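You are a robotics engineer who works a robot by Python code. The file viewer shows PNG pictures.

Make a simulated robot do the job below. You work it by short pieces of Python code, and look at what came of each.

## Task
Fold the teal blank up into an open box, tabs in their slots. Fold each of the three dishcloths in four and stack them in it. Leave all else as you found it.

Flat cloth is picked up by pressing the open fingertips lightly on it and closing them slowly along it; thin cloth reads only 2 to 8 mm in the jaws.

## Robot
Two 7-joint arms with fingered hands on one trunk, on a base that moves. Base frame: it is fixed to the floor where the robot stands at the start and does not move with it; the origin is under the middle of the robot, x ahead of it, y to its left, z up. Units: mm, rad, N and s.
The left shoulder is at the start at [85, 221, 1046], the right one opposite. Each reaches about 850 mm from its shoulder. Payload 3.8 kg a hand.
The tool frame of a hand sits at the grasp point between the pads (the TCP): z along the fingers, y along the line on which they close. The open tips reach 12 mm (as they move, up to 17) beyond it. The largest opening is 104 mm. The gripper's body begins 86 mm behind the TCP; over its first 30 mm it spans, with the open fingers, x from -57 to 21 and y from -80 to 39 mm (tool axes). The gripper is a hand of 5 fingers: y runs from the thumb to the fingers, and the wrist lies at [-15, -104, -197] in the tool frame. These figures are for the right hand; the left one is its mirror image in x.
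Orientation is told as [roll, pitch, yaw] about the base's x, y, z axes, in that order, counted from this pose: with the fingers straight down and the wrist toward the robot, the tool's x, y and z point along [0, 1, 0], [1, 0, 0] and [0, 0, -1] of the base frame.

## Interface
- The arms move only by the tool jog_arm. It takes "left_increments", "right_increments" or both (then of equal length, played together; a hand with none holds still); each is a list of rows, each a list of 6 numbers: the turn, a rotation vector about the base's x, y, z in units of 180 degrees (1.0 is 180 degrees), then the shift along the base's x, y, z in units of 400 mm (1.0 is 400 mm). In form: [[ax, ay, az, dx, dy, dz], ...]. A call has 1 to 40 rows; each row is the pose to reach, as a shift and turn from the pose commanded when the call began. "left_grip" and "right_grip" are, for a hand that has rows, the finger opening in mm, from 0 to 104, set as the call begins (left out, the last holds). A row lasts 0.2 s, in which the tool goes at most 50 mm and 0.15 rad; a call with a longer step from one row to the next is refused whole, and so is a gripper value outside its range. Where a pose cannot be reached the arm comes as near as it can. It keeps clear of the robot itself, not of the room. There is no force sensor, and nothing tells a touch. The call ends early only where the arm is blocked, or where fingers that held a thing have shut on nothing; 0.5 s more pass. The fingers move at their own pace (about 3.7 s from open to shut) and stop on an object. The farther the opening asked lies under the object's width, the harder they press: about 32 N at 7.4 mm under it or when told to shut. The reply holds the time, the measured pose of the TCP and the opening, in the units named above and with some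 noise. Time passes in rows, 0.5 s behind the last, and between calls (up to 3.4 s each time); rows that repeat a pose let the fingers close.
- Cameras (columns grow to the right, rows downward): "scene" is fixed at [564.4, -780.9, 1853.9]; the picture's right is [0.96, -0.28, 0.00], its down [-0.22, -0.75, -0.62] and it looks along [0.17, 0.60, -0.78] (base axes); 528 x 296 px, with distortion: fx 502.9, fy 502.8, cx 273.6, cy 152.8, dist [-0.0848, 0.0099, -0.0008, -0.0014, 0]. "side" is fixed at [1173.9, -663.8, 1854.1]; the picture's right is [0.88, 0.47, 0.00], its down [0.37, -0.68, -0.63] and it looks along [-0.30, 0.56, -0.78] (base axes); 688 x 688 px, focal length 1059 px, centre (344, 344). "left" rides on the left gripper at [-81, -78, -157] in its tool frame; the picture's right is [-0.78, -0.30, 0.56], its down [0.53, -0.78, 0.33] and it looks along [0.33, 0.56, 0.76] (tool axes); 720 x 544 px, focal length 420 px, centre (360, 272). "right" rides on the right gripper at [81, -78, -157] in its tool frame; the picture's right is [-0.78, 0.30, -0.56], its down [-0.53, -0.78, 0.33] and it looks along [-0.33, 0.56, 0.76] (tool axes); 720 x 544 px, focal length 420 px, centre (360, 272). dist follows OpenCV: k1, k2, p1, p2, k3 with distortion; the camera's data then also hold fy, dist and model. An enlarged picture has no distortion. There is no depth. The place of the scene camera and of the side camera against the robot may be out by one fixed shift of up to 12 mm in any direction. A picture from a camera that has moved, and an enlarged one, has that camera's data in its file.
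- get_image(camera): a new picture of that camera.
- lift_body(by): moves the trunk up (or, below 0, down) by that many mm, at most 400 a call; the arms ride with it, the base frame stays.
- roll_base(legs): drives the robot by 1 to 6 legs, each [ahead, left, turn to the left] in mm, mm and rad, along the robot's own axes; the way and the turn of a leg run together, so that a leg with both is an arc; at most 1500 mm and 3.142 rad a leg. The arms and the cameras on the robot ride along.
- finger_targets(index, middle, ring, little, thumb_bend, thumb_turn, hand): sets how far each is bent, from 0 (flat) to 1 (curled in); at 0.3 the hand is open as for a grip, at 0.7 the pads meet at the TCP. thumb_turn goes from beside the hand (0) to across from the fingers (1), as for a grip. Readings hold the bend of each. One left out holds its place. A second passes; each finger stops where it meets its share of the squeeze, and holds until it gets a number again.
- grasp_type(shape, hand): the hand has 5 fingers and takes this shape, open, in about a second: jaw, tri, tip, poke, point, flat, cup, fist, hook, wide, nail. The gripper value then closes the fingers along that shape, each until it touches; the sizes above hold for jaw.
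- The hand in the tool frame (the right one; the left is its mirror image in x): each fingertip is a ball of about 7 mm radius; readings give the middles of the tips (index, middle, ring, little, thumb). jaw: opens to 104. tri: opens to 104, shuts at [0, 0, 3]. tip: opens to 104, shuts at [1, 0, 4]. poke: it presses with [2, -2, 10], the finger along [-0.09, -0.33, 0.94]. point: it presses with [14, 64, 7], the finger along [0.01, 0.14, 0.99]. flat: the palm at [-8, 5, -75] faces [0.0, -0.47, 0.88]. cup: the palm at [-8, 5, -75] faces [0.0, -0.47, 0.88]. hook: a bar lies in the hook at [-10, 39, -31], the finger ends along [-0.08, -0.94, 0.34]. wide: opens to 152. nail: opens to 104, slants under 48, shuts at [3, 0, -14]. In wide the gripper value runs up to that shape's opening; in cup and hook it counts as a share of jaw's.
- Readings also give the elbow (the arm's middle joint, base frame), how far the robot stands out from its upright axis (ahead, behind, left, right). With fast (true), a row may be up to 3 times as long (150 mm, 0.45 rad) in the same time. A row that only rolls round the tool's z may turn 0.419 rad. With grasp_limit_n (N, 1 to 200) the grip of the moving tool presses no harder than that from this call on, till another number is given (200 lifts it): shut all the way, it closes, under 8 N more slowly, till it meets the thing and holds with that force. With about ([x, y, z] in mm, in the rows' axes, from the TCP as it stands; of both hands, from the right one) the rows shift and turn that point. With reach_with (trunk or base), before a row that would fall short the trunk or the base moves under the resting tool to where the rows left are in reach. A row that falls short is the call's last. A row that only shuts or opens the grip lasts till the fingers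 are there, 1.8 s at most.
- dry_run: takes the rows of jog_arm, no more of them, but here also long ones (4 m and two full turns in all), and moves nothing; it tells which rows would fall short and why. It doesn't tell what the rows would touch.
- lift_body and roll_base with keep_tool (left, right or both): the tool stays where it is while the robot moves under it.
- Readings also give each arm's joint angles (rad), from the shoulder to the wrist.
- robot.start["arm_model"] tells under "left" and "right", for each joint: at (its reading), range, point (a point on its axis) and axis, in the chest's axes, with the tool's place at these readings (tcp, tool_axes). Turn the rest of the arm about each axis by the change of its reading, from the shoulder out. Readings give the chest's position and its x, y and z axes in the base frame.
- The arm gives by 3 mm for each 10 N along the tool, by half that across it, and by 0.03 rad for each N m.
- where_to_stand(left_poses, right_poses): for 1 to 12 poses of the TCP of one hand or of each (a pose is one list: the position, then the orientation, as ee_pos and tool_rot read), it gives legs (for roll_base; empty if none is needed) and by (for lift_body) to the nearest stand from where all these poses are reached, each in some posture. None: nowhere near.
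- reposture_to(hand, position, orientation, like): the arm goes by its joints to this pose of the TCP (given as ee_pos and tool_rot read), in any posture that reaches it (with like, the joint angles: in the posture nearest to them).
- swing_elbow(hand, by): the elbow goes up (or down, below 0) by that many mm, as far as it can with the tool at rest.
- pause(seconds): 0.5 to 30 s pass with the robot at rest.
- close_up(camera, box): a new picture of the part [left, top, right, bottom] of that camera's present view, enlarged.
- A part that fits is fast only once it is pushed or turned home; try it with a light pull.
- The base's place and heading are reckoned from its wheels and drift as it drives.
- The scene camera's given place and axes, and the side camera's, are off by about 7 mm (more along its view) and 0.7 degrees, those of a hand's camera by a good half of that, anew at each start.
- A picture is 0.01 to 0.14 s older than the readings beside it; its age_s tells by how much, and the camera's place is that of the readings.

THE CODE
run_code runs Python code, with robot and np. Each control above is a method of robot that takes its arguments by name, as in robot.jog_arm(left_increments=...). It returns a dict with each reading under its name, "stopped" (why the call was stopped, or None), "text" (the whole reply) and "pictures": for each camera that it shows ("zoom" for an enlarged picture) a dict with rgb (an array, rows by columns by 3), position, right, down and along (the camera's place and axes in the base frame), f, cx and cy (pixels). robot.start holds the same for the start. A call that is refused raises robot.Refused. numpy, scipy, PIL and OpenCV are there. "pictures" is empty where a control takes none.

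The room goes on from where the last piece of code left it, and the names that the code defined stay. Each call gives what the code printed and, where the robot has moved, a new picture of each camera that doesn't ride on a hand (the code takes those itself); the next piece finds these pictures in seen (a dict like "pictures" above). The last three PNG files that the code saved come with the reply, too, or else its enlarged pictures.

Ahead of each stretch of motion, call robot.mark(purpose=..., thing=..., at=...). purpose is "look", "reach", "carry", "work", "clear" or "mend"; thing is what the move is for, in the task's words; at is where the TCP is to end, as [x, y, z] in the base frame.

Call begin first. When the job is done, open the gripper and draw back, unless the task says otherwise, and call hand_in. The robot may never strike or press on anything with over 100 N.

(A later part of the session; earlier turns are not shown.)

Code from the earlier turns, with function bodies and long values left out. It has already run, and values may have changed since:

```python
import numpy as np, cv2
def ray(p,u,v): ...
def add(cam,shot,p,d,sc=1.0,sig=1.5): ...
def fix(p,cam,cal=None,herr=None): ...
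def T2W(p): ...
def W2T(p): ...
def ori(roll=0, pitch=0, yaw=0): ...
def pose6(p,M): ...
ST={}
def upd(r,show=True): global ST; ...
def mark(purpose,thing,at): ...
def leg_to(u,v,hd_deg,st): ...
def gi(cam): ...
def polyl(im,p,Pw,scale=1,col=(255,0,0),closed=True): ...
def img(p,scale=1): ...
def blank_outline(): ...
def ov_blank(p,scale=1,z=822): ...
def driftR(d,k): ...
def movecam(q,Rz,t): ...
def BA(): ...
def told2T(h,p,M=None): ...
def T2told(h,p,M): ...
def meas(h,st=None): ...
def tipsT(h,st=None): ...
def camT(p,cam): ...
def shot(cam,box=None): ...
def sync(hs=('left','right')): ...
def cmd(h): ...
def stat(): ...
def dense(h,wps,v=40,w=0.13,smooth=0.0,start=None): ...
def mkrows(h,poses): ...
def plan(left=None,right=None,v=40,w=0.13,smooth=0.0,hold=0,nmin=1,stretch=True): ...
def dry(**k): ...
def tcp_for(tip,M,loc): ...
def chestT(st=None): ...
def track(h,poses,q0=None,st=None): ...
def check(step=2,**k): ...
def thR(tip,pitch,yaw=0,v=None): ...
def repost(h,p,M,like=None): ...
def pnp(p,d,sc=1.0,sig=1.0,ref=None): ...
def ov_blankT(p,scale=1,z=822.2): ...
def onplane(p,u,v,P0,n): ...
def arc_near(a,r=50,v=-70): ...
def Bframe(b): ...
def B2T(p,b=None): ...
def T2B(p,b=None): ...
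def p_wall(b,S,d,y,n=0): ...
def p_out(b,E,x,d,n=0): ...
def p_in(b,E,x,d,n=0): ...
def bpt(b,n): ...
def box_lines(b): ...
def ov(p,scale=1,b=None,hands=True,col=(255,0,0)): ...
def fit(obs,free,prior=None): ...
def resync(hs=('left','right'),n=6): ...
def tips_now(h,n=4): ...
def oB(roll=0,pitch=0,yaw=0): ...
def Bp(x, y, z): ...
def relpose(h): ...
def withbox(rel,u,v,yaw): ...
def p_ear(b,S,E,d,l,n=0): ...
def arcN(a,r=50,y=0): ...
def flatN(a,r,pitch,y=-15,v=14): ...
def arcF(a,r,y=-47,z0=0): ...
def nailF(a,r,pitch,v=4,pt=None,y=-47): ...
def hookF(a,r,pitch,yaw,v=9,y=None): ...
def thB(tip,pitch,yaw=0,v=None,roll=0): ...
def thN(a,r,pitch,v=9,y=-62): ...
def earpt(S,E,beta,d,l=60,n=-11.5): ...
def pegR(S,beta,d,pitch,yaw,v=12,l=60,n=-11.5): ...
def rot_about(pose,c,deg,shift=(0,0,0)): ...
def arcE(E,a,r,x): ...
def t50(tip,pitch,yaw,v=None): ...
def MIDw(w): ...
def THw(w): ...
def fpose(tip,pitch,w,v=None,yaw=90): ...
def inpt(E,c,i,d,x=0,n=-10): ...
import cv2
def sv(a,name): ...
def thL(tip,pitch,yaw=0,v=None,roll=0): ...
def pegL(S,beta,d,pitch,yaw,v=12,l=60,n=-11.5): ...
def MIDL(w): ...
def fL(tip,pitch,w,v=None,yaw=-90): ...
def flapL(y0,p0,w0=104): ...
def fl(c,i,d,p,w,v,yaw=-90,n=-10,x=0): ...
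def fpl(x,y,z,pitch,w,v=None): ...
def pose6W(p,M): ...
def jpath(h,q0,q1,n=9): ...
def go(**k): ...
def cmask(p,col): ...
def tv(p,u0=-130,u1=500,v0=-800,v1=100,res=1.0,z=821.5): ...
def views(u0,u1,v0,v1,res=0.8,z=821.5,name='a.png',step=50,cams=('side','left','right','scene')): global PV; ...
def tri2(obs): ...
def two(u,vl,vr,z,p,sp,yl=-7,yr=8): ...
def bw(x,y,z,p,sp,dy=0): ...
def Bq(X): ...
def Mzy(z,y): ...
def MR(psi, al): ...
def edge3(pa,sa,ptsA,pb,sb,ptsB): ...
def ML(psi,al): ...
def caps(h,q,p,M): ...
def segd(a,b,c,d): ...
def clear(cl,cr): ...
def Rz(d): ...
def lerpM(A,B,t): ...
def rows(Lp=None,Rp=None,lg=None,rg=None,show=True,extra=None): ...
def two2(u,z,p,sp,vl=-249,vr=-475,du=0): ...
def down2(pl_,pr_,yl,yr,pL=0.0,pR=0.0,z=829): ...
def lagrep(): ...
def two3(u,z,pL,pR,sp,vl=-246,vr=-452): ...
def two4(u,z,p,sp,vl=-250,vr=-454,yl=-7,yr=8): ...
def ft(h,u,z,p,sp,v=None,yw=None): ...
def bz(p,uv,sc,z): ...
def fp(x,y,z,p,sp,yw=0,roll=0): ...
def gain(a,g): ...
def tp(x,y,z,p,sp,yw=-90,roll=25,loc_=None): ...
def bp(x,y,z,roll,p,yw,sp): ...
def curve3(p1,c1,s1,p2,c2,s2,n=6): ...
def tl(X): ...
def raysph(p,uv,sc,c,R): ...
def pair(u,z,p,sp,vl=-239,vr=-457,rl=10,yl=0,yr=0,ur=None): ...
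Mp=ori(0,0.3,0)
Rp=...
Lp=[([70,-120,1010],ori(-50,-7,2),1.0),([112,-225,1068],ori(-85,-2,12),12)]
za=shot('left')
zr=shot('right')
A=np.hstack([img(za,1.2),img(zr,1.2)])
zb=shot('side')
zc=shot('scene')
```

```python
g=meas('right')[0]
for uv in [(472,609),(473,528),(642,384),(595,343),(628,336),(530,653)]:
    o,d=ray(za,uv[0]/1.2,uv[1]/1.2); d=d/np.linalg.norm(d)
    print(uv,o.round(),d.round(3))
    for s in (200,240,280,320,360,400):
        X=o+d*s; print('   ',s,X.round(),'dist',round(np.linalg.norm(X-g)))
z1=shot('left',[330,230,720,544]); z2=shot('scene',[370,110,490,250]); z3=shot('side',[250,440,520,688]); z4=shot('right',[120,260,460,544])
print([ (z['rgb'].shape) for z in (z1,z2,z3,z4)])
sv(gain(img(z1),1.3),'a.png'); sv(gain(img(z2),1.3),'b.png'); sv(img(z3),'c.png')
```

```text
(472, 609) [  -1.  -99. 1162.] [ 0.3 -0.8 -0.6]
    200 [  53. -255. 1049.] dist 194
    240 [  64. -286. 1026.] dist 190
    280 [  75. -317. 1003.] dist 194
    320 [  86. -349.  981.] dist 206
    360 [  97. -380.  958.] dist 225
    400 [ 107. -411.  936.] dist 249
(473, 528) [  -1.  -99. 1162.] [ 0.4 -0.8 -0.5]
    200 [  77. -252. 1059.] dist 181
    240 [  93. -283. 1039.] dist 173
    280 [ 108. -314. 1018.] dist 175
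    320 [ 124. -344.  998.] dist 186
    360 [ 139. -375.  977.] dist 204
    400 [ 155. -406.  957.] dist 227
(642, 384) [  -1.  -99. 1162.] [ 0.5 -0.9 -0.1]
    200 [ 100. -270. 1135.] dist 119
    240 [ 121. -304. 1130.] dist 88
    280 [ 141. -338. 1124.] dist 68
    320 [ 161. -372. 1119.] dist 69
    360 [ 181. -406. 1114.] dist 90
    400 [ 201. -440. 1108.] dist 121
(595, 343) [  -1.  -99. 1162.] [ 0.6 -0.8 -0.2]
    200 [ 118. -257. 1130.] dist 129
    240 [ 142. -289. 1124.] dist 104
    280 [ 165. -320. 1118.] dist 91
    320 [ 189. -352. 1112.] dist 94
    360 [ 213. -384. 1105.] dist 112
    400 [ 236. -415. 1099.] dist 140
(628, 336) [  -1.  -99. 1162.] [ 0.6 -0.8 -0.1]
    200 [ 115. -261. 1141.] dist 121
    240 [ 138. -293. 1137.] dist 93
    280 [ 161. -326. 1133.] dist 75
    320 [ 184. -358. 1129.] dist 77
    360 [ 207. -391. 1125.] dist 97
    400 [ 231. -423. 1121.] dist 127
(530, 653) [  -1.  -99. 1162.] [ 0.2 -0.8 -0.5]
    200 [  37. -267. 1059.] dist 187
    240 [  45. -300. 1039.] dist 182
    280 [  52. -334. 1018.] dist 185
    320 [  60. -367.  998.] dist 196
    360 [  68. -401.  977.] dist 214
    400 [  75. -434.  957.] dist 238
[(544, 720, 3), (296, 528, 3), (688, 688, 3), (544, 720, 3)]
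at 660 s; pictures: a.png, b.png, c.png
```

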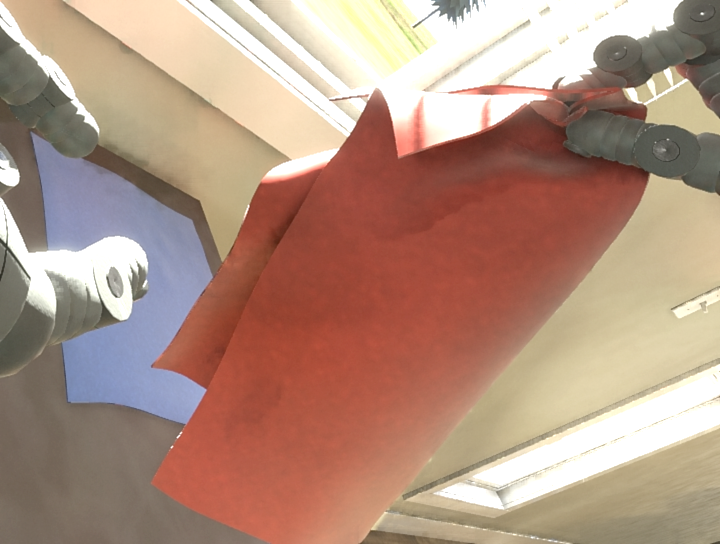

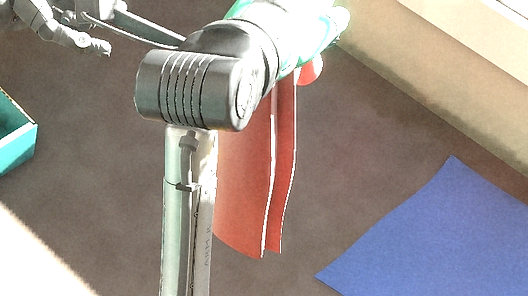

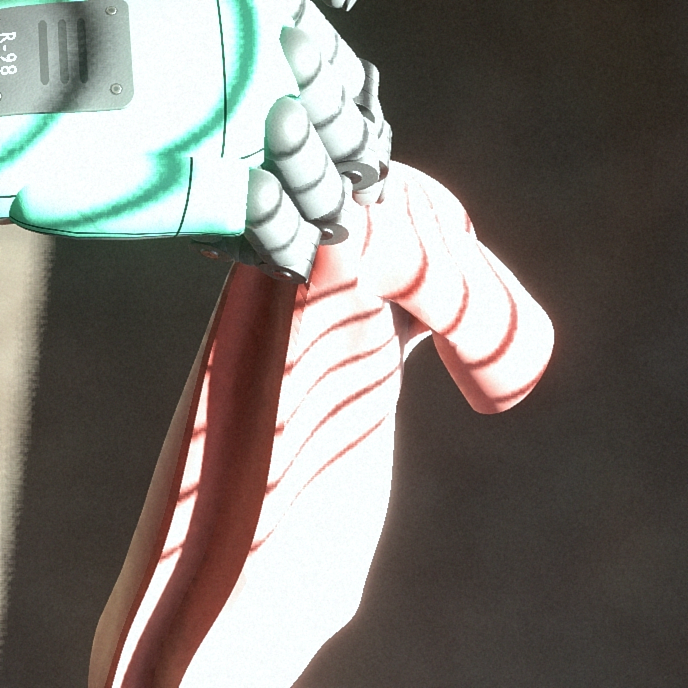

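```python
z2=shot('scene',[385,180,455,245]); sv(gain(img(z2,2),1.4),'b.png')
def prj(p,X):
    X=np.array(X,float)-p['position']; return np.array([p['cx']+p['f']*(X@p['right'])/(X@p['along']),p['cy']+p['f']*(X@p['down'])/(X@p['along'])])
im=gain(img(z2,2),1.4).copy()
for uv,col in [((152,485),(0,255,0)),((265,544),(255,255,0)),((152,366),(0,255,255))]:
    o,d=ray(z1,*uv); d=d/np.linalg.norm(d)
    for s in range(300,520,20):
        q=prj(z2,o+d*s)*2; cv2.circle(im,(int(q[0]),int(q[1])),3,col,-1); cv2.putText(im,str(s),(int(q[0])+4,int(q[1])),0,0.4,col,1)
sv(im,'a.png')
```

```text
at 660 s; pictures: b.png, a.png
```

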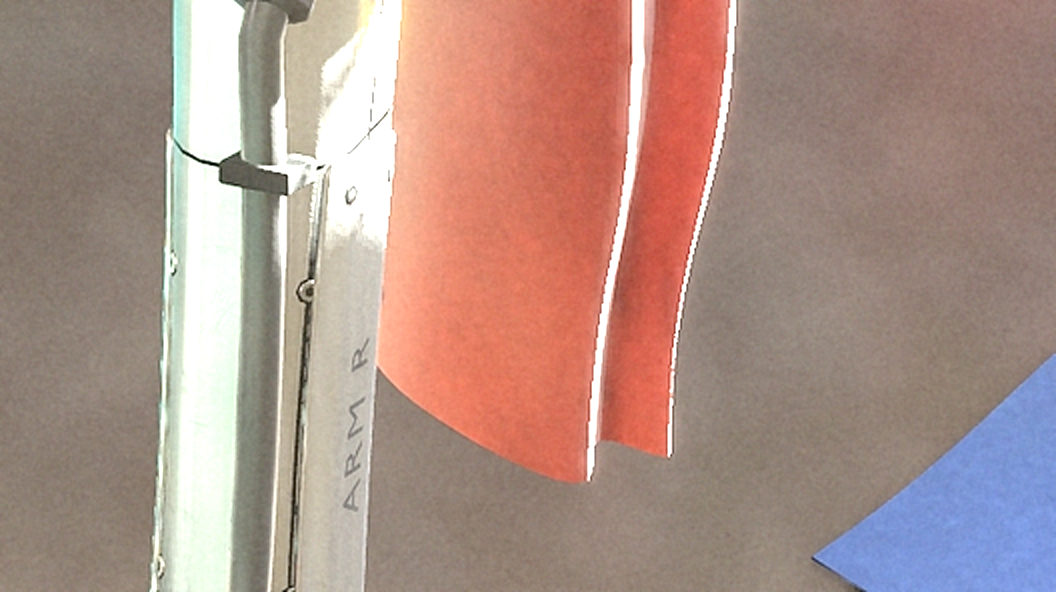

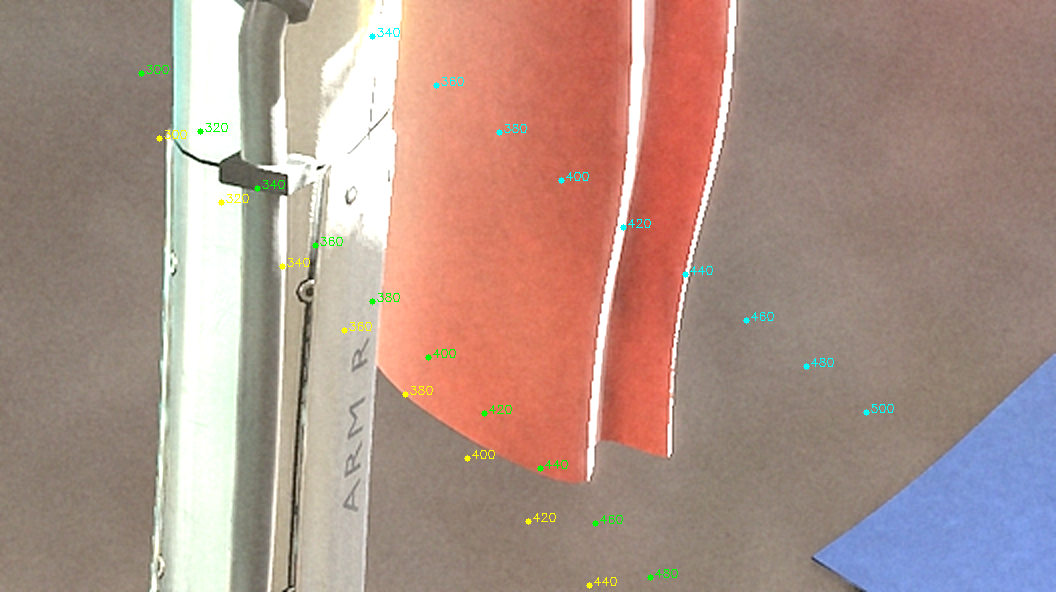

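```python
print([ (j['range']) for j in robot.start['arm_model']['left']['joints']] if 'joints' in robot.start['arm_model']['left'] else robot.start['arm_model']['left'])
o,d=ray(z1,265,544); d/=np.linalg.norm(d); print((o+d*378).round())
print(tri2([(z1,(398,158),1),(zr,(249,437),1.2)]))
check(step=2,left=[([98,-288,992],ori(-80,0,0),22),([92,-360,975],ori(-80,0,-10),15)],smooth=False)
```

```text
{'at': [1.75545, 0.95836, -1.01857, 2.37086, 1.24686, -1.80048, 1.25978], 'range': [[-1.15192, 2.96706], [-0.40143, 2.56563], [-2.56563, 2.56563], [0.03491, 2.51327], [-2.86234, 2.86234], [-2.00713, 2.00713], [-3.00197, 3.00197]], 'point': [[39.7, 152.1, 0.2], [39.7, 221.1, 0.2], [89.2, 292.8, 9.5], [222.1, 445.6, 50.1], [246.7, 354.7, 105.0], [247.7, 147.7, 188.1], [290.9, 147.7, 154.1]], 'axis': [[0.0, -1.0, 0.0], [-0.1838, 0.0, 0.983], [-0.5651, -0.8182, -0.1057], [0.5784, -0.3016, -0.758], [-0.0045, 0.928, -0.3726], [-0.5892, -0.3035, -0.7488], [-0.7858, -0.0008, 0.6185]], 'slides': [False, False, False, False, False, False, False], 'tcp': [399.0, 133.0, 24.1], 'tool_axes': [[0.001, 1.0, 0.0026], [0.9669, -0.0017, 0.2553], [0.2553, 0.0023, -0.9669]]}
[  68. -422.  977.]
(array([ 134.7, -329.1, 1124.6]), [0.4, 0.4])
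left
  0 [ 109. -238. 1052.] [0.64, 0.71, -0.9, 1.78, 0.58, -0.12, 1.78] err 0.0 elb [-274.  157. 1058.] d 438
  2 [ 103. -265. 1020.] [0.79, 0.7, -1.12, 1.68, 0.63, -0.03, 1.79] err 0.0 elb [-250.  153. 1075.] d 459
  4 [  98. -291.  991.] [0.94, 0.65, -1.34, 1.57, 0.65, 0.07, 1.84] err 0.0 elb [-223.  140. 1092.] d 482
  6 [  95. -319.  985.] [1.03, 0.58, -1.47, 1.48, 0.65, 0.14, 1.9] err 0.0 elb [-202.  121. 1103.] d 498
  8 [  93. -346.  978.] [1.12, 0.49, -1.58, 1.38, 0.63, 0.21, 1.97] err 0.0 elb [-183.   98. 1113.] d 516
  9 [  92. -360.  975.] [1.15, 0.45, -1.64, 1.33, 0.63, 0.25, 2.01] err 0.0 elb [-175.   84. 1118.] d 525
at 660 s; pictures: none, as the robot has not moved
```

```python
mark('reach','red dishcloth corner',[92,-360,975])
go(left=[([96,-282,1000],ori(-80,0,-4),26)])
zd=shot('left'); zd=shot('left')
sv(gain(img(zd,1.6),1.3),'a.png')
```

```text
left T [  95.6 -281.  1001.1] [-80.1  -0.3  -4. ] lag [-0.4  1.   1.1] [-0.1 -0.3  0. ] w 24.5 tip [0.6, 0.93, 0.95, 0.96, 0.61, 1.0] q [1.1, 0.7, -1.53, 1.56, 0.72, 0.18, 1.89] elb [-206.  143. 1125.]
right T [ 129.8 -374.4 1180.7] [  0.4 -30.1   8. ] lag [-0.2  0.6  0.7] [ 0.4 -0.   0.2] w 5.0 tip [0.66, 1.0, 1.0, 1.0, 0.71, 1.0] q [0.77, 0.44, -0.36, 2.06, 0.32, -1.42, 0.44] elb [-214. -577. 1061.]
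t 661.7 base T [-438.6 -242. ] 0.4 chest [-454.2 -243.9 1246.8] bow 3.0 [-317.0, 139.0]
at 662 s; pictures: scene, side, a.png
```

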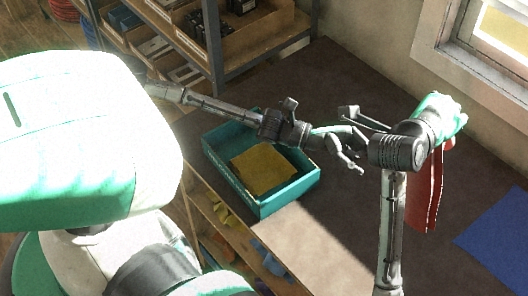

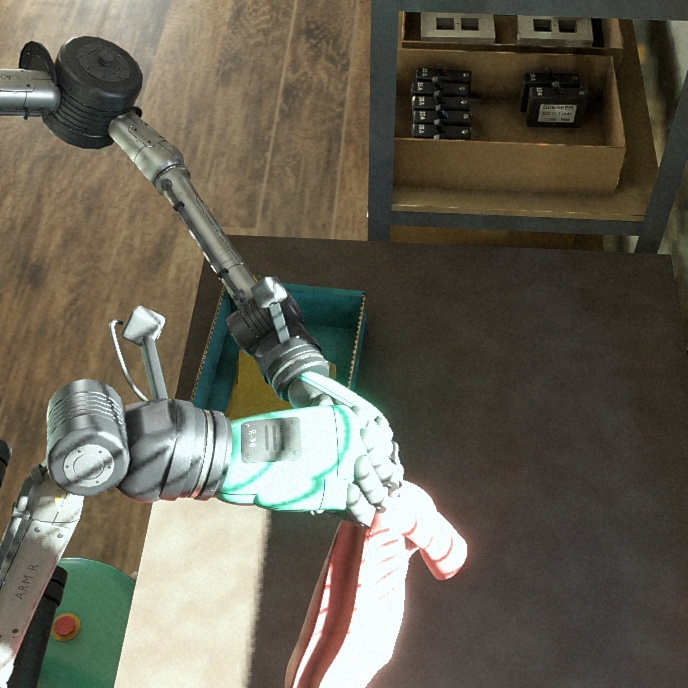

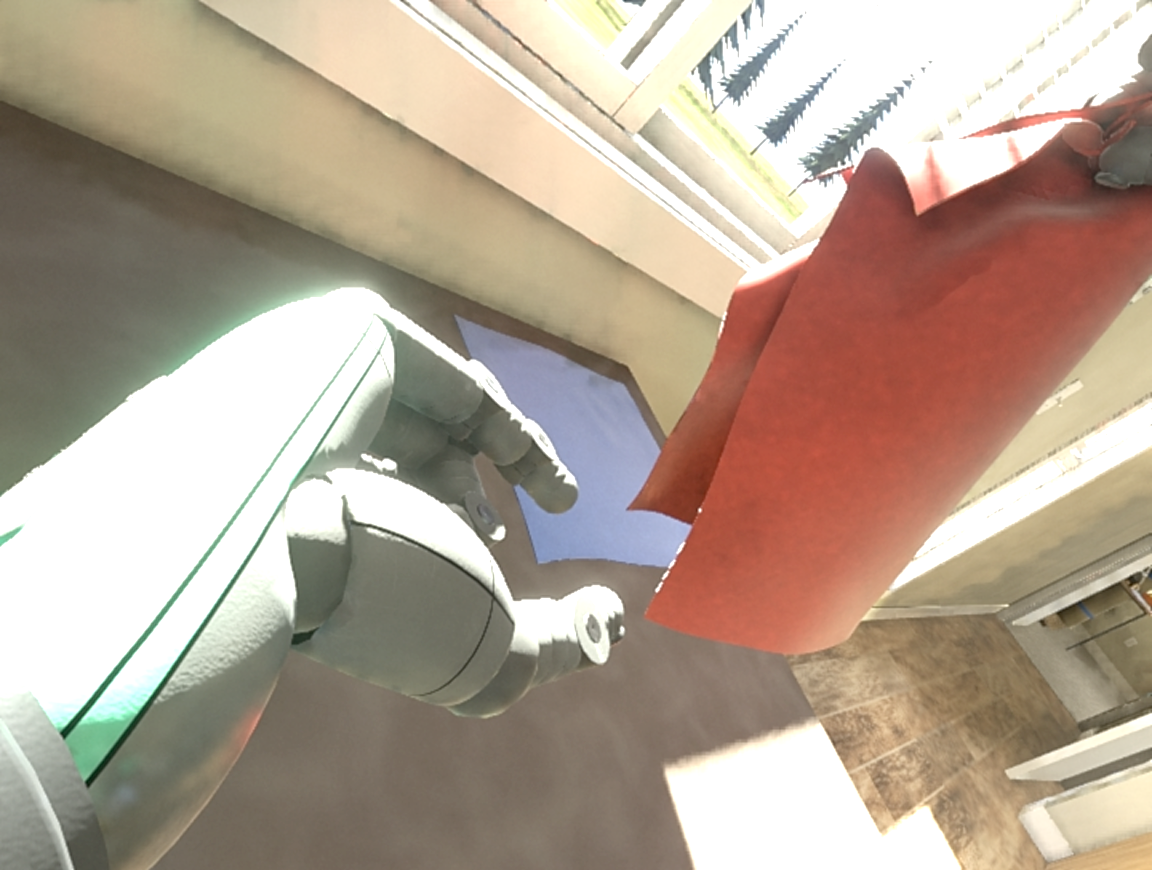

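```python
print('corner',tri2([(z1,(152,485),1),(zd,(645,617),1.6)]))
print('far corner',tri2([(z1,(152,366),1),(zd,(627,509),1.6)]))
print('upper',tri2([(z1,(398,158),1),(zd,(917,214),1.6)]))
print('crease',tri2([(z1,(378,88),1),(zd,(873,149),1.6)]))
print(za['position'],zd['position'])
curve3(z1,[(185,503),(225,525),(265,544)],1,zd,[(645,617),(700,636),(780,653),(810,653),(848,640)],1.6)
curve3(z1,[(172,448),(207,388),(245,308),(300,205)],1,zd,[(645,617),(692,525),(740,400),(790,290),(820,240)],1.6)
curve3(zd,[(700,636),(780,653),(810,653),(848,640)],1.6,z2,[(250,240),(380,368),(440,420),(520,462),(585,483)],2)
```

```text
corner (array([ 108.8, -417.6,  929.1]), [0.5, 0.5])
far corner (array([ 163. , -421.4,  943.5]), [0.4, 0.4])
upper (array([ 138.3, -334. , 1124. ]), [0.3, 0.3])
crease (array([ 178.2, -350.1, 1129.4]), [0.0, 0.0])
[  -0.6  -99.1 1161.6] [  23.8 -137.9 1108.4]
   [185. 503.] (array([  95.9, -421. ,  942.9]), [0.0, 0.0])
   [225. 525.] (array([  75.4, -399.5,  974.4]), [0.0, 0.0])
   [265. 544.] (array([  62.2, -392.2,  994.2]), [0.0, 0.0])
   [172. 448.] (array([ 115.2, -406.9,  952.9]), [0.0, 0.0])
   [207. 388.] (array([ 128.9, -400.8,  984.4]), [0.4, 0.4])
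   [245. 308.] (array([ 143.9, -381.6, 1026.2]), [0.2, 0.2])
   [300. 205.] (array([ 171.1, -380.3, 1069.9]), [0.2, 0.2])
   [700. 636.] (array([  91.7, -433.7,  943.6]), [0.0, 0.0])
   [780. 653.] (array([  65.3, -417.9,  983.7]), [0.0, 0.0])
   [810. 653.] (array([  61.7, -432.8,  989.4]), [0.0, 0.0])
   [848. 640.] (array([  62.2, -457.3,  998.6]), [0.1, 0.1])
at 662 s; pictures: none, as the robot has not moved
```

```python
check(step=3,right=[([120,-365,1210],ori(0,-30,72),6)],left=[([135,-272,1005],ori(-80,0,-12),10)])
```

```text
left
  0 [ 100. -281. 1001.] [1.17, 0.68, -1.61, 1.52, 0.71, 0.22, 1.95] err 0.0 elb [-200.  146. 1136.] d 491
  3 [ 113. -278. 1002.] [1.28, 0.64, -1.74, 1.42, 0.67, 0.33, 2.08] err 0.0 elb [-184.  136. 1156.] d 509
  6 [ 126. -274. 1004.] [1.36, 0.58, -1.84, 1.31, 0.62, 0.44, 2.2] err 0.0 elb [-172.  122. 1170.] d 529
  8 [ 135. -272. 1005.] [1.39, 0.54, -1.89, 1.23, 0.6, 0.51, 2.27] err 0.0 elb [-164.  112. 1176.] d 542
right
  0 [ 129. -374. 1183.] [0.75, 0.47, -0.31, 2.06, 0.47, -1.36, 0.34] err 0.0 elb [-223. -580. 1061.] d 371
  3 [ 126. -371. 1193.] [0.78, 0.5, -0.2, 1.92, 0.95, -1.28, -0.06] err 0.0 elb [-220. -592. 1071.] d 405
  6 [ 122. -367. 1203.] [0.9, 0.46, -0.15, 1.66, 1.33, -1.41, -0.47] err 0.0 elb [-198. -582. 1093.] d 463
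  8 [ 120. -365. 1210.] [1.02, 0.41, -0.16, 1.43, 1.5, -1.56, -0.7] err 0.0 elb [-176. -569. 1117.] d 507
at 662 s; pictures: none, as the robot has not moved
```

```python
mark('reach','red dishcloth corner',[170,-350,985])
go(right=[([120,-365,1210],ori(0,-30,72),6)],left=[([135,-272,1005],ori(-80,0,-12),10)],nmin=11)
```

```text
left T [ 134.8 -271.9 1006. ] [-80.2  -0.1 -12. ] lag [-0.2  0.1  1. ] [-0.2 -0.1 -0. ] w 24.5 tip [0.6, 0.93, 0.95, 0.96, 0.61, 1.0] q [1.4, 0.55, -1.89, 1.24, 0.61, 0.51, 2.26] elb [-162.  107. 1176.]
right T [ 119.3 -364.8 1211.2] [  0.  -30.   72.1] lag [-0.7  0.2  1.2] [ 0.  -0.   0.1] w 5.0 tip [0.67, 1.0, 1.0, 1.0, 0.71, 1.0] q [1.05, 0.44, -0.2, 1.42, 1.53, -1.54, -0.7] elb [-172. -581. 1124.]
t 664.5 base T [-438.6 -242. ] 0.4 chest [-454.3 -244.2 1246.8] bow 3.0 [-317.0, 139.0]
at 665 s; pictures: scene, side
```

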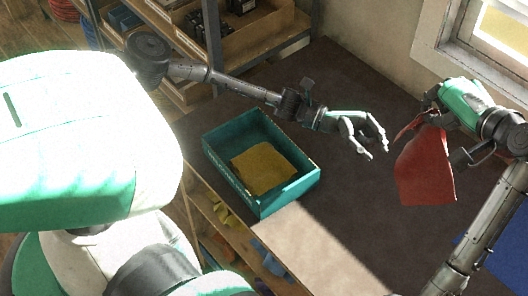

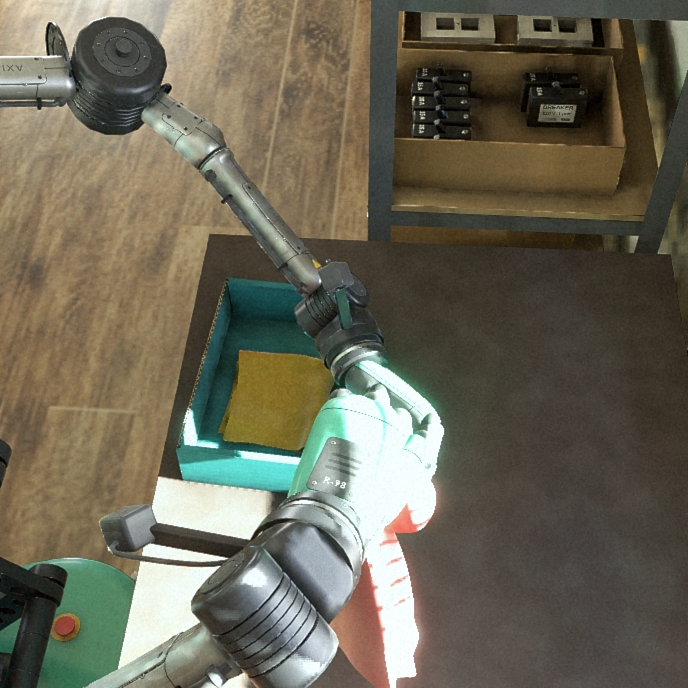

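```python
za=shot('left'); zr=shot('right'); zb=shot('side',[300,380,608,688]); zc=shot('scene',[340,100,500,250])
sv(gain(img(za,1.6),1.15),'a.png'); sv(np.hstack([img(zb),cv2.resize(img(zr),(911,688))]),'b.png'); sv(gain(img(zc,2),1.2),'c.png')
```

```text
at 666 s; pictures: a.png, b.png, c.png
```

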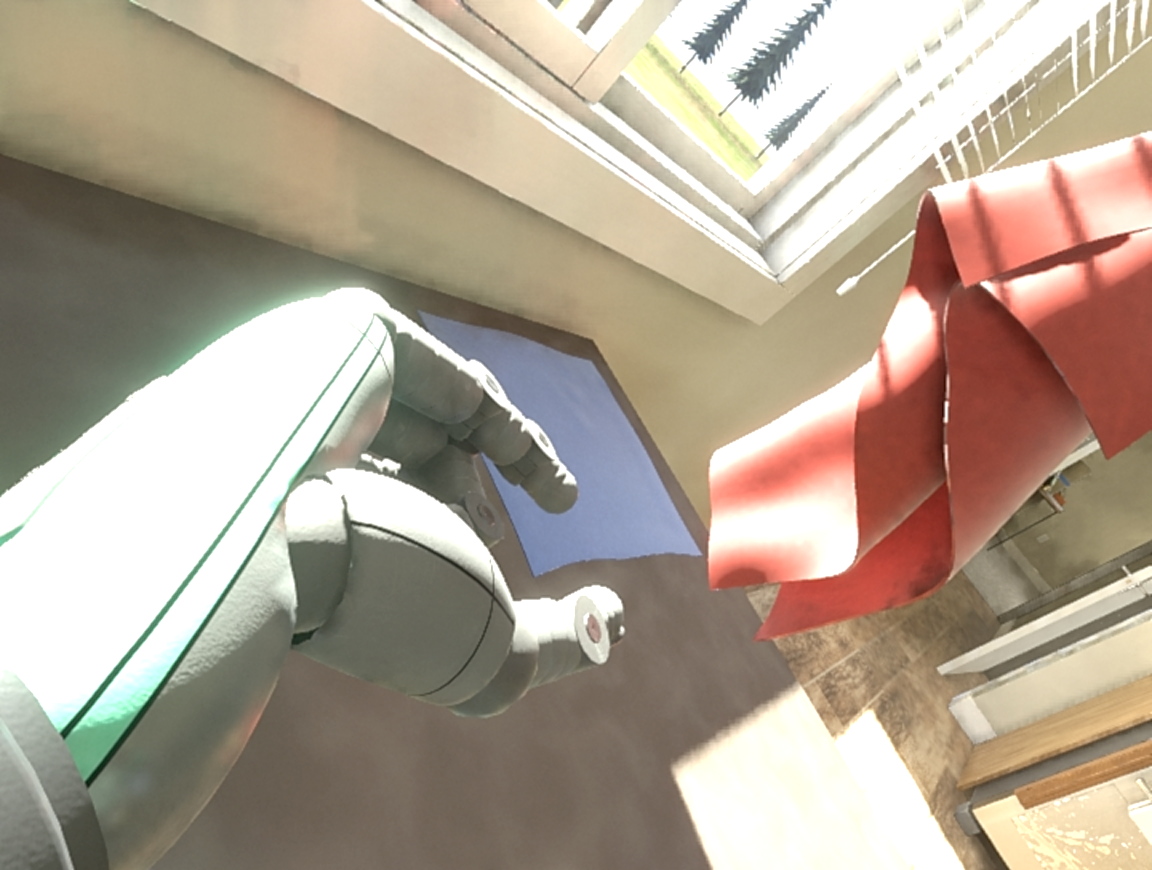

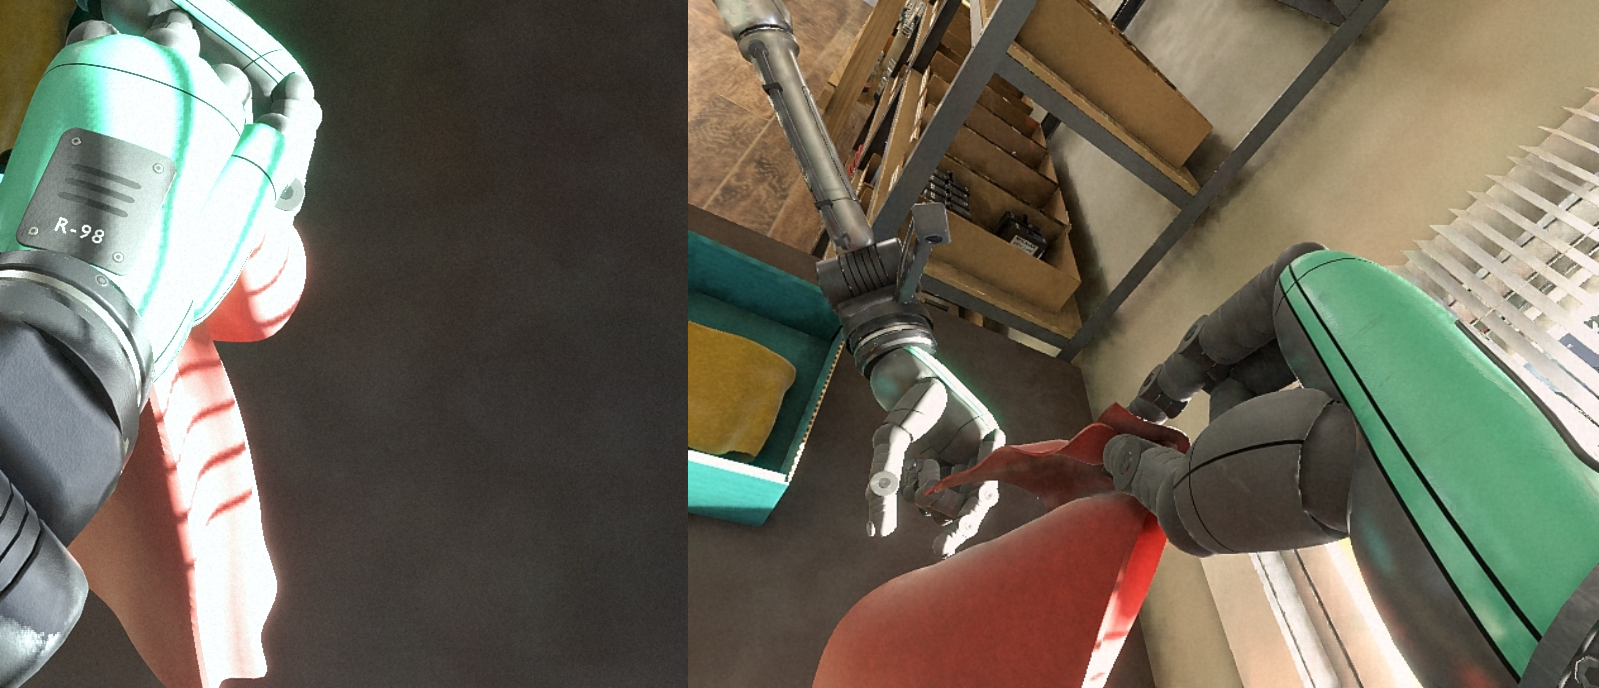

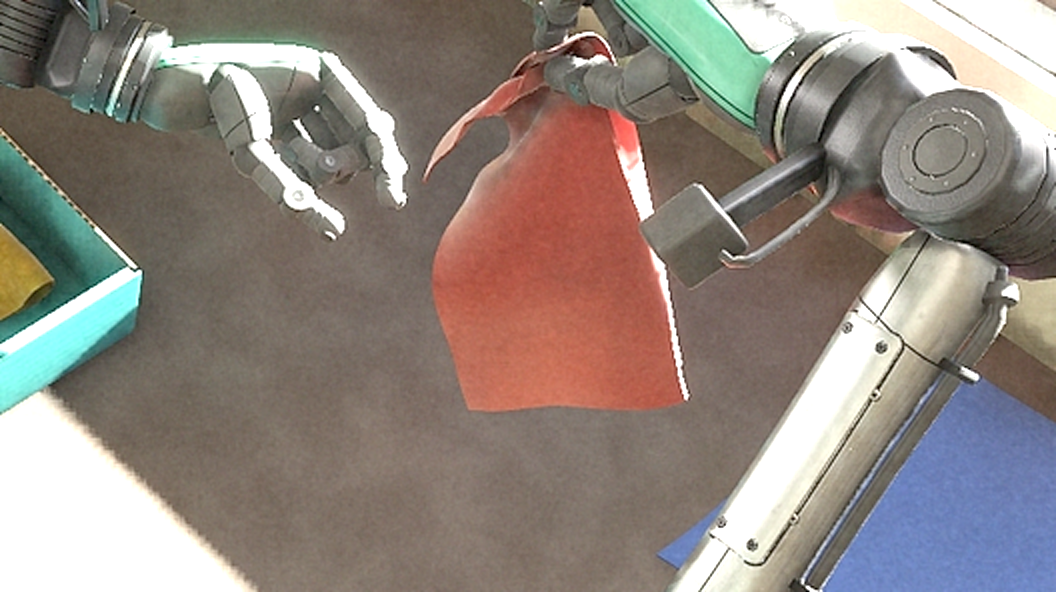

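```python
print('near low',tri2([(za,(756,638),1.6),(zc,(470,408),2)]))
print('near up',tri2([(za,(1108,458),1.6),(zc,(424,181),2)]), tri2([(za,(1108,458),1.6),(zr,(925-688,494),688/544)]))
print('near side edge'); curve3(za,[(800,630),(850,618),(900,605),(950,570),(945,400)],1.6,zc,[(470,408),(455,360),(436,305),(433,262),(445,230),(478,178),(508,150)],2)
print('near bottom'); curve3(za,[(768,615),(780,590)],1.6,zc,[(470,408),(560,405),(690,400)],2)
print('far corner cands')
for uv in [(710,588),(712,455),(857,565)]:
    curve3(za,[uv],1.6,zb,[(215,340),(250,430),(262,520),(277,585),(262,635),(266,675),(220,688)],1)
print('up edges'); curve3(za,[(1085,415),(1050,350),(985,288)],1.6,zc,[(424,181),(440,145),(465,122),(505,115)],2)
curve3(za,[(1130,445),(1150,432)],1.6,zc,[(424,181),(440,140),(470,110),(515,78)],2)
```

```text
near low (array([  94.5, -393. ,  986.8]), [0.8, 0.8])
near up (array([  88.9, -332.9, 1122.8]), [0.0, 0.0]) (array([  87.8, -333.8, 1122.3]), [1.2, 1.2])
near side edge
   [800. 630.] (array([  89.5, -384.4, 1009.1]), [0.0, 0.0])
   [850. 618.] (array([  84.8, -377. , 1030.8]), [0.0, 0.0])
   [900. 605.] (array([  80.9, -369.6, 1050.1]), [0.1, 0.1])
   [950. 570.] (array([  83.2, -356.8, 1072.2]), [0.1, 0.1])
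   [945. 400.] (array([ 124.3, -341. , 1102.4]), [0.1, 0.1])
near bottom
   [768. 615.] (array([ 101.2, -403.7,  992.7]), [0.0, 0.0])
   [780. 590.] (array([ 108.3, -414.4,  999.1]), [0.0, 0.0])
far corner cands
   [710. 588.] (array([ 142.7, -436.4,  959.2]), [14.7, 14.7])
   [712. 455.] (array([ 176.1, -413.9, 1005.9]), [0.0, 0.0])
   [857. 565.] (array([ 123.1, -338.4, 1054.7]), [26.2, 26.2])
up edges
   [1085.  415.] (array([ 100.1, -328.3, 1125.3]), [0.1, 0.1])
   [1050.  350.] (array([ 117.3, -324.9, 1129.1]), [0.0, 0.0])
   [985. 288.] (array([ 141.7, -331.2, 1128.4]), [0.0, 0.0])
   [1130.  445.] (array([  89.1, -333.1, 1128.2]), [0.0, 0.0])
   [1150.  432.] (array([  89.5, -333.2, 1133.1]), [0.1, 0.1])
at 666 s; pictures: none, as the robot has not moved
```

```python
Mg=ori(-86,0,26); zt=Mg[:,2]; print(zt)
con=np.array([98.4,-398.7,1005.6]); tg=con-4*zt; pre=tg-45*zt
mark('reach','red dishcloth corner',tg)
go(left=[([92,-305,1009],ori(-84,0,12),22),(pre,Mg,18)],smooth=0.5)
zd=shot('left'); zd=shot('left'); zc=shot('scene',[350,120,480,230])
im=gain(img(zd,1.6),1.15).copy()
for X,c in [(con,(0,255,0)),([94.5,-393,986.8],(255,255,0))]:
    q=prj(zd,X)*1.6; cv2.circle(im,(int(q[0]),int(q[1])),4,c,-1)
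sv(im,'a.png'); sv(gain(img(zc,2),1.2),'c.png')
```

```text
[ 0.4 -0.9 -0.1]
left T [  77.1 -354.4 1009.6] [-85.9   0.   26.3] lag [0.1 0.4 0.6] [0.1 0.1 0.3] w 24.5 tip [0.59, 0.93, 0.95, 0.96, 0.61, 1.0] q [0.05, -0.14, -0.52, 1.75, -0.18, -0.3, 1.59] elb [-390.  -78.  957.]
right T [ 119.7 -365.  1210.8] [ -0. -30.  72.] lag [-0.3 -0.   0.8] [ 0. -0. -0.] w 5.0 tip [0.67, 1.0, 1.0, 1.0, 0.71, 1.0] q [1.05, 0.44, -0.2, 1.42, 1.53, -1.54, -0.7] elb [-171. -581. 1123.]
t 668.0 base T [-438.7 -242.1] 0.4 chest [-453.8 -244.3 1246.3] bow 3.0 [-317.0, 139.0]
at 668 s; pictures: scene, side, a.png, c.png
```

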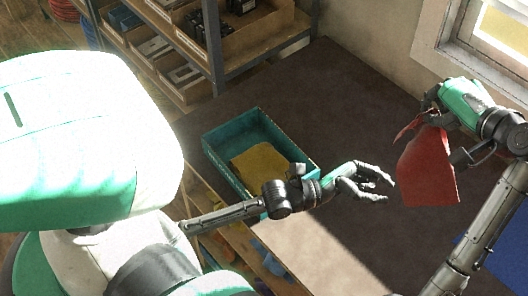

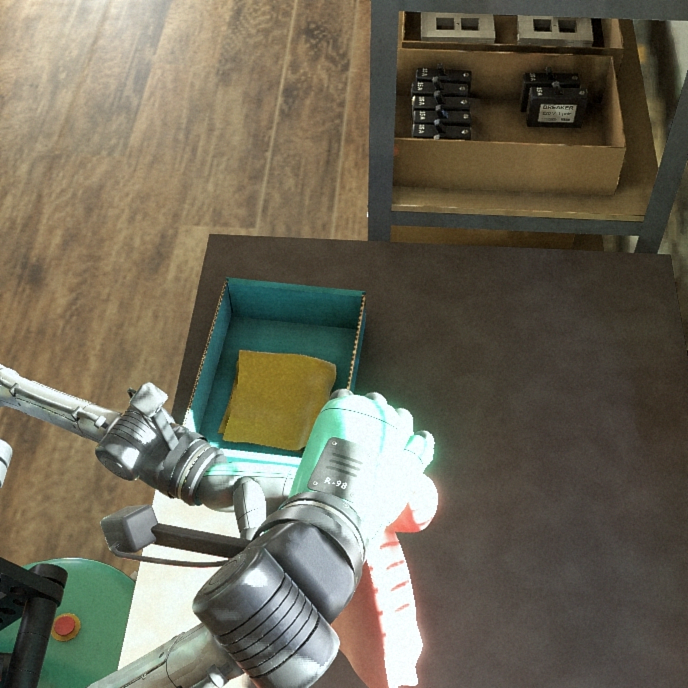

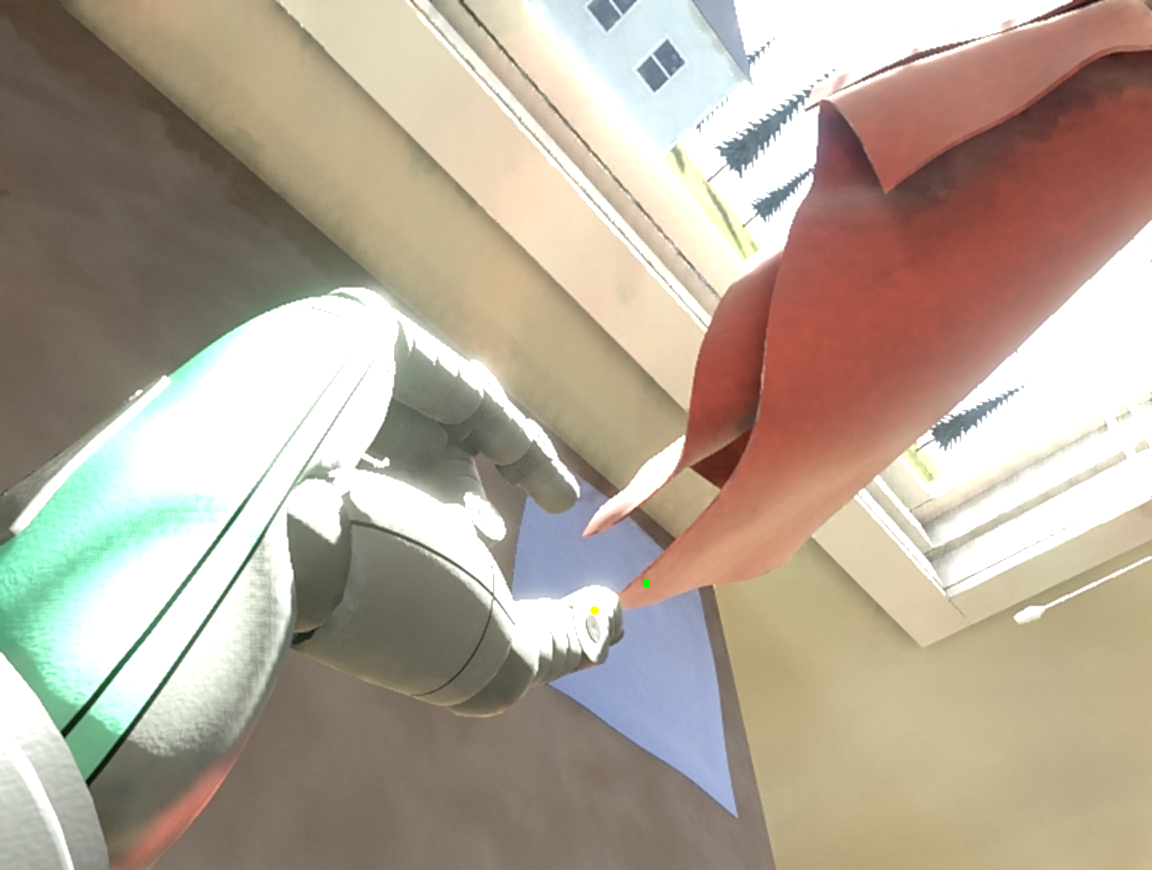

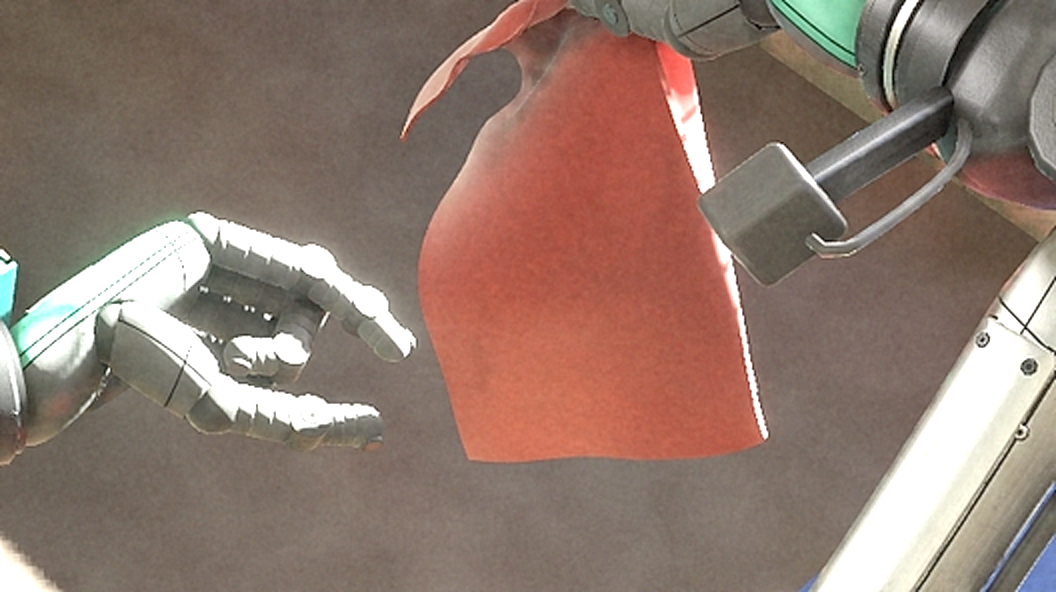

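```python
Cn,e=tri2([(zd,(602,613),1.6),(zc,(470,460),2)]); print(Cn,e)
curve3(zd,[(640,575),(680,537),(720,490)],1.6,zc,[(470,460),(445,380),(422,310),(420,260),(435,215)],2)
curve3(zd,[(650,603),(700,585),(750,578)],1.6,zc,[(470,460),(560,457),(650,458),(720,455),(767,437)],2)
print('far',raysph(zd,(583,537),1.6,meas('right')[0],245))
```

```text
[  92.9 -396.1  987.2] [1.6, 1.6]
   [640. 575.] (array([  87.9, -384.9, 1012.9]), [0.0, 0.0])
   [680. 537.] (array([  83.9, -377.5, 1033.7]), [0.2, 0.2])
   [720. 490.] (array([  80.8, -368.2, 1053.9]), [0.1, 0.1])
   [650. 603.] (array([ 107.8, -415.6,  994.4]), [0.0, 0.0])
   [700. 585.] (array([ 128.6, -440.4, 1002.6]), [0.0, 0.0])
   [750. 578.] (array([ 134. , -456.3, 1017.2]), [0.0, 0.0])
far [array([ -71., -250., 1109.]), array([ 151., -405.,  971.])]
at 668 s; pictures: none, as the robot has not moved
```

```python
con=np.array([97.5,-400.5,1005.]); tg=con-4*zt
go(left=[(tg,Mg,15)])
zd=shot('left',[290,240,530,420]); zc=shot('scene',[375,160,455,230])
sv(gain(img(zd,1.3),1.15),'a.png'); sv(gain(img(zc,2),1.2),'c.png')
```

```text
left T [  95.8 -397.2 1006.4] [-86.   -0.1  25.9] lag [ 0.1 -0.3  1.1] [ 0.  -0.1 -0.1] w 24.5 tip [0.59, 0.93, 0.95, 0.96, 0.61, 1.0] q [0.36, 0.03, -0.83, 1.58, -0.75, -0.44, 2.5] elb [-309.  -34.  972.]
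right T [ 119.7 -365.  1210.8] [ -0. -30.  72.] lag [-0.3 -0.   0.8] [ 0. -0. -0.] w 5.0 tip [0.67, 1.0, 1.0, 1.0, 0.71, 1.0] q [1.05, 0.44, -0.2, 1.42, 1.53, -1.54, -0.7] elb [-172. -581. 1124.]
t 671.3 base T [-438.7 -242.1] 0.4 chest [-453.8 -244.4 1246.4] bow 3.0 [-317.0, 139.0]
at 671 s; pictures: scene, side, a.png, c.png
```

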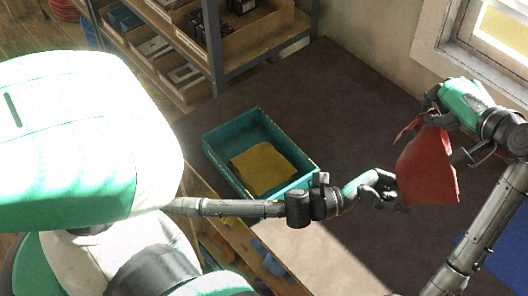

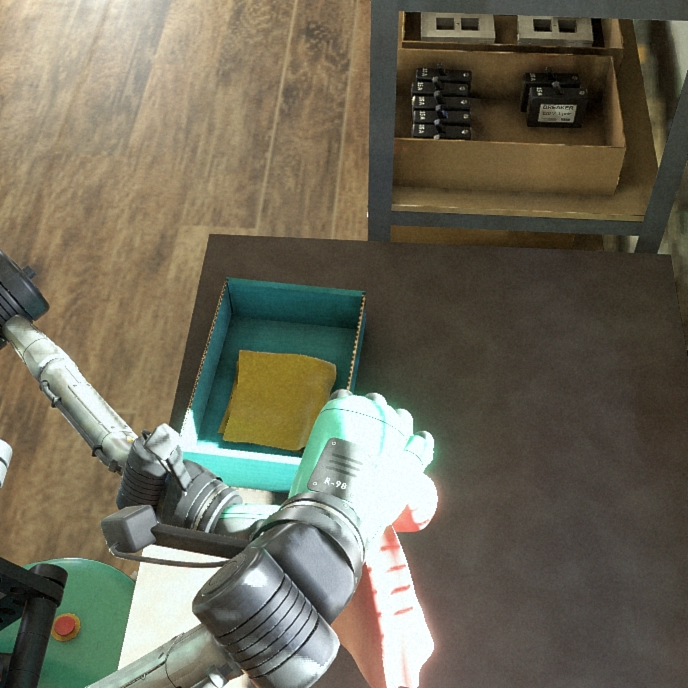

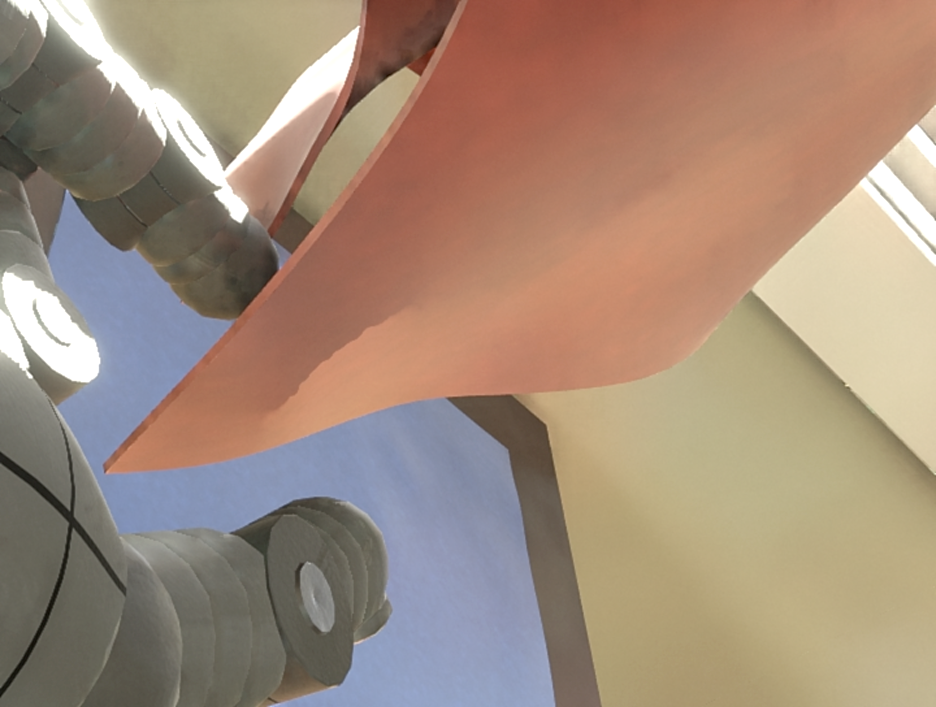

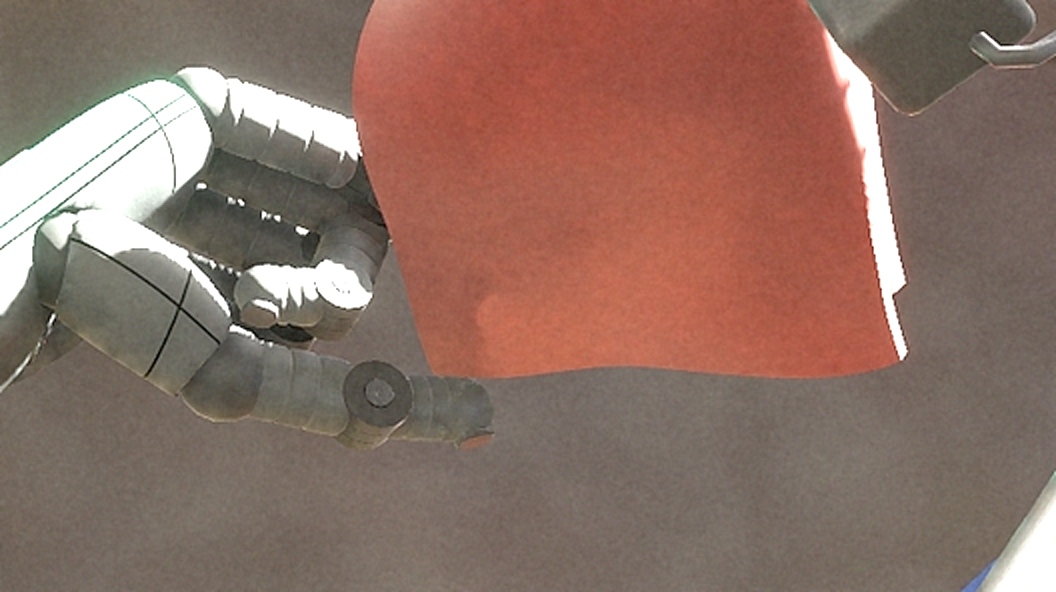

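```python
Cn,e=tri2([(zd,(105,470),1.3),(zc,(433,378),2)]); print(Cn,e)
p,M=meas('left'); print('tool',((Cn-p)@M).round(1)); print(np.round(ST['left_fingertips'],1))
def c3(p1,a,s1,p2,c2,s2):
    c2=np.array(c2,float); d2=np.vstack([np.linspace(c2[i],c2[i+1],40) for i in range(len(c2)-1)])
    return min(((tri2([(p1,a,s1),(p2,b,s2)])) for b in d2),key=lambda t:sum(t[1]))
for a in [(200,360),(280,268),(370,160)]:
    X,e=c3(zd,a,1.3,zc,[(433,378),(400,270),(365,170),(352,100)],2); print('side',((X-p)@M).round(1),e)
for a in [(200,466),(300,440),(420,398)]:
    X,e=c3(zd,a,1.3,zc,[(433,378),(500,378),(620,365),(780,377)],2); print('bottom',((X-p)@M).round(1),e)
```

```text
[  93.8 -392.9  987. ] [1.9, 1.9]
tool [19.7  0.  -3.4]
[[ -0.1  20.5   4. ]
 [  7.9  -4.1 -47.1]
 [ 24.3  -7.2 -55.5]
 [ 36.2  -8.1 -61.8]
 [  0.4 -19.7   3.5]]
side [ -5.5  -0.6 -16.9] [0.1, 0.1]
side [-22.   -1.3 -25.1] [0.1, 0.1]
side [-38.3  -2.  -33.4] [0.1, 0.1]
bottom [16.3  4.2 13.7] [0.1, 0.1]
bottom [ 7.3  5.7 25.1] [0.0, 0.0]
bottom [ 1.4 15.9 55. ] [0.0, 0.0]
at 671 s; pictures: none, as the robot has not moved
```

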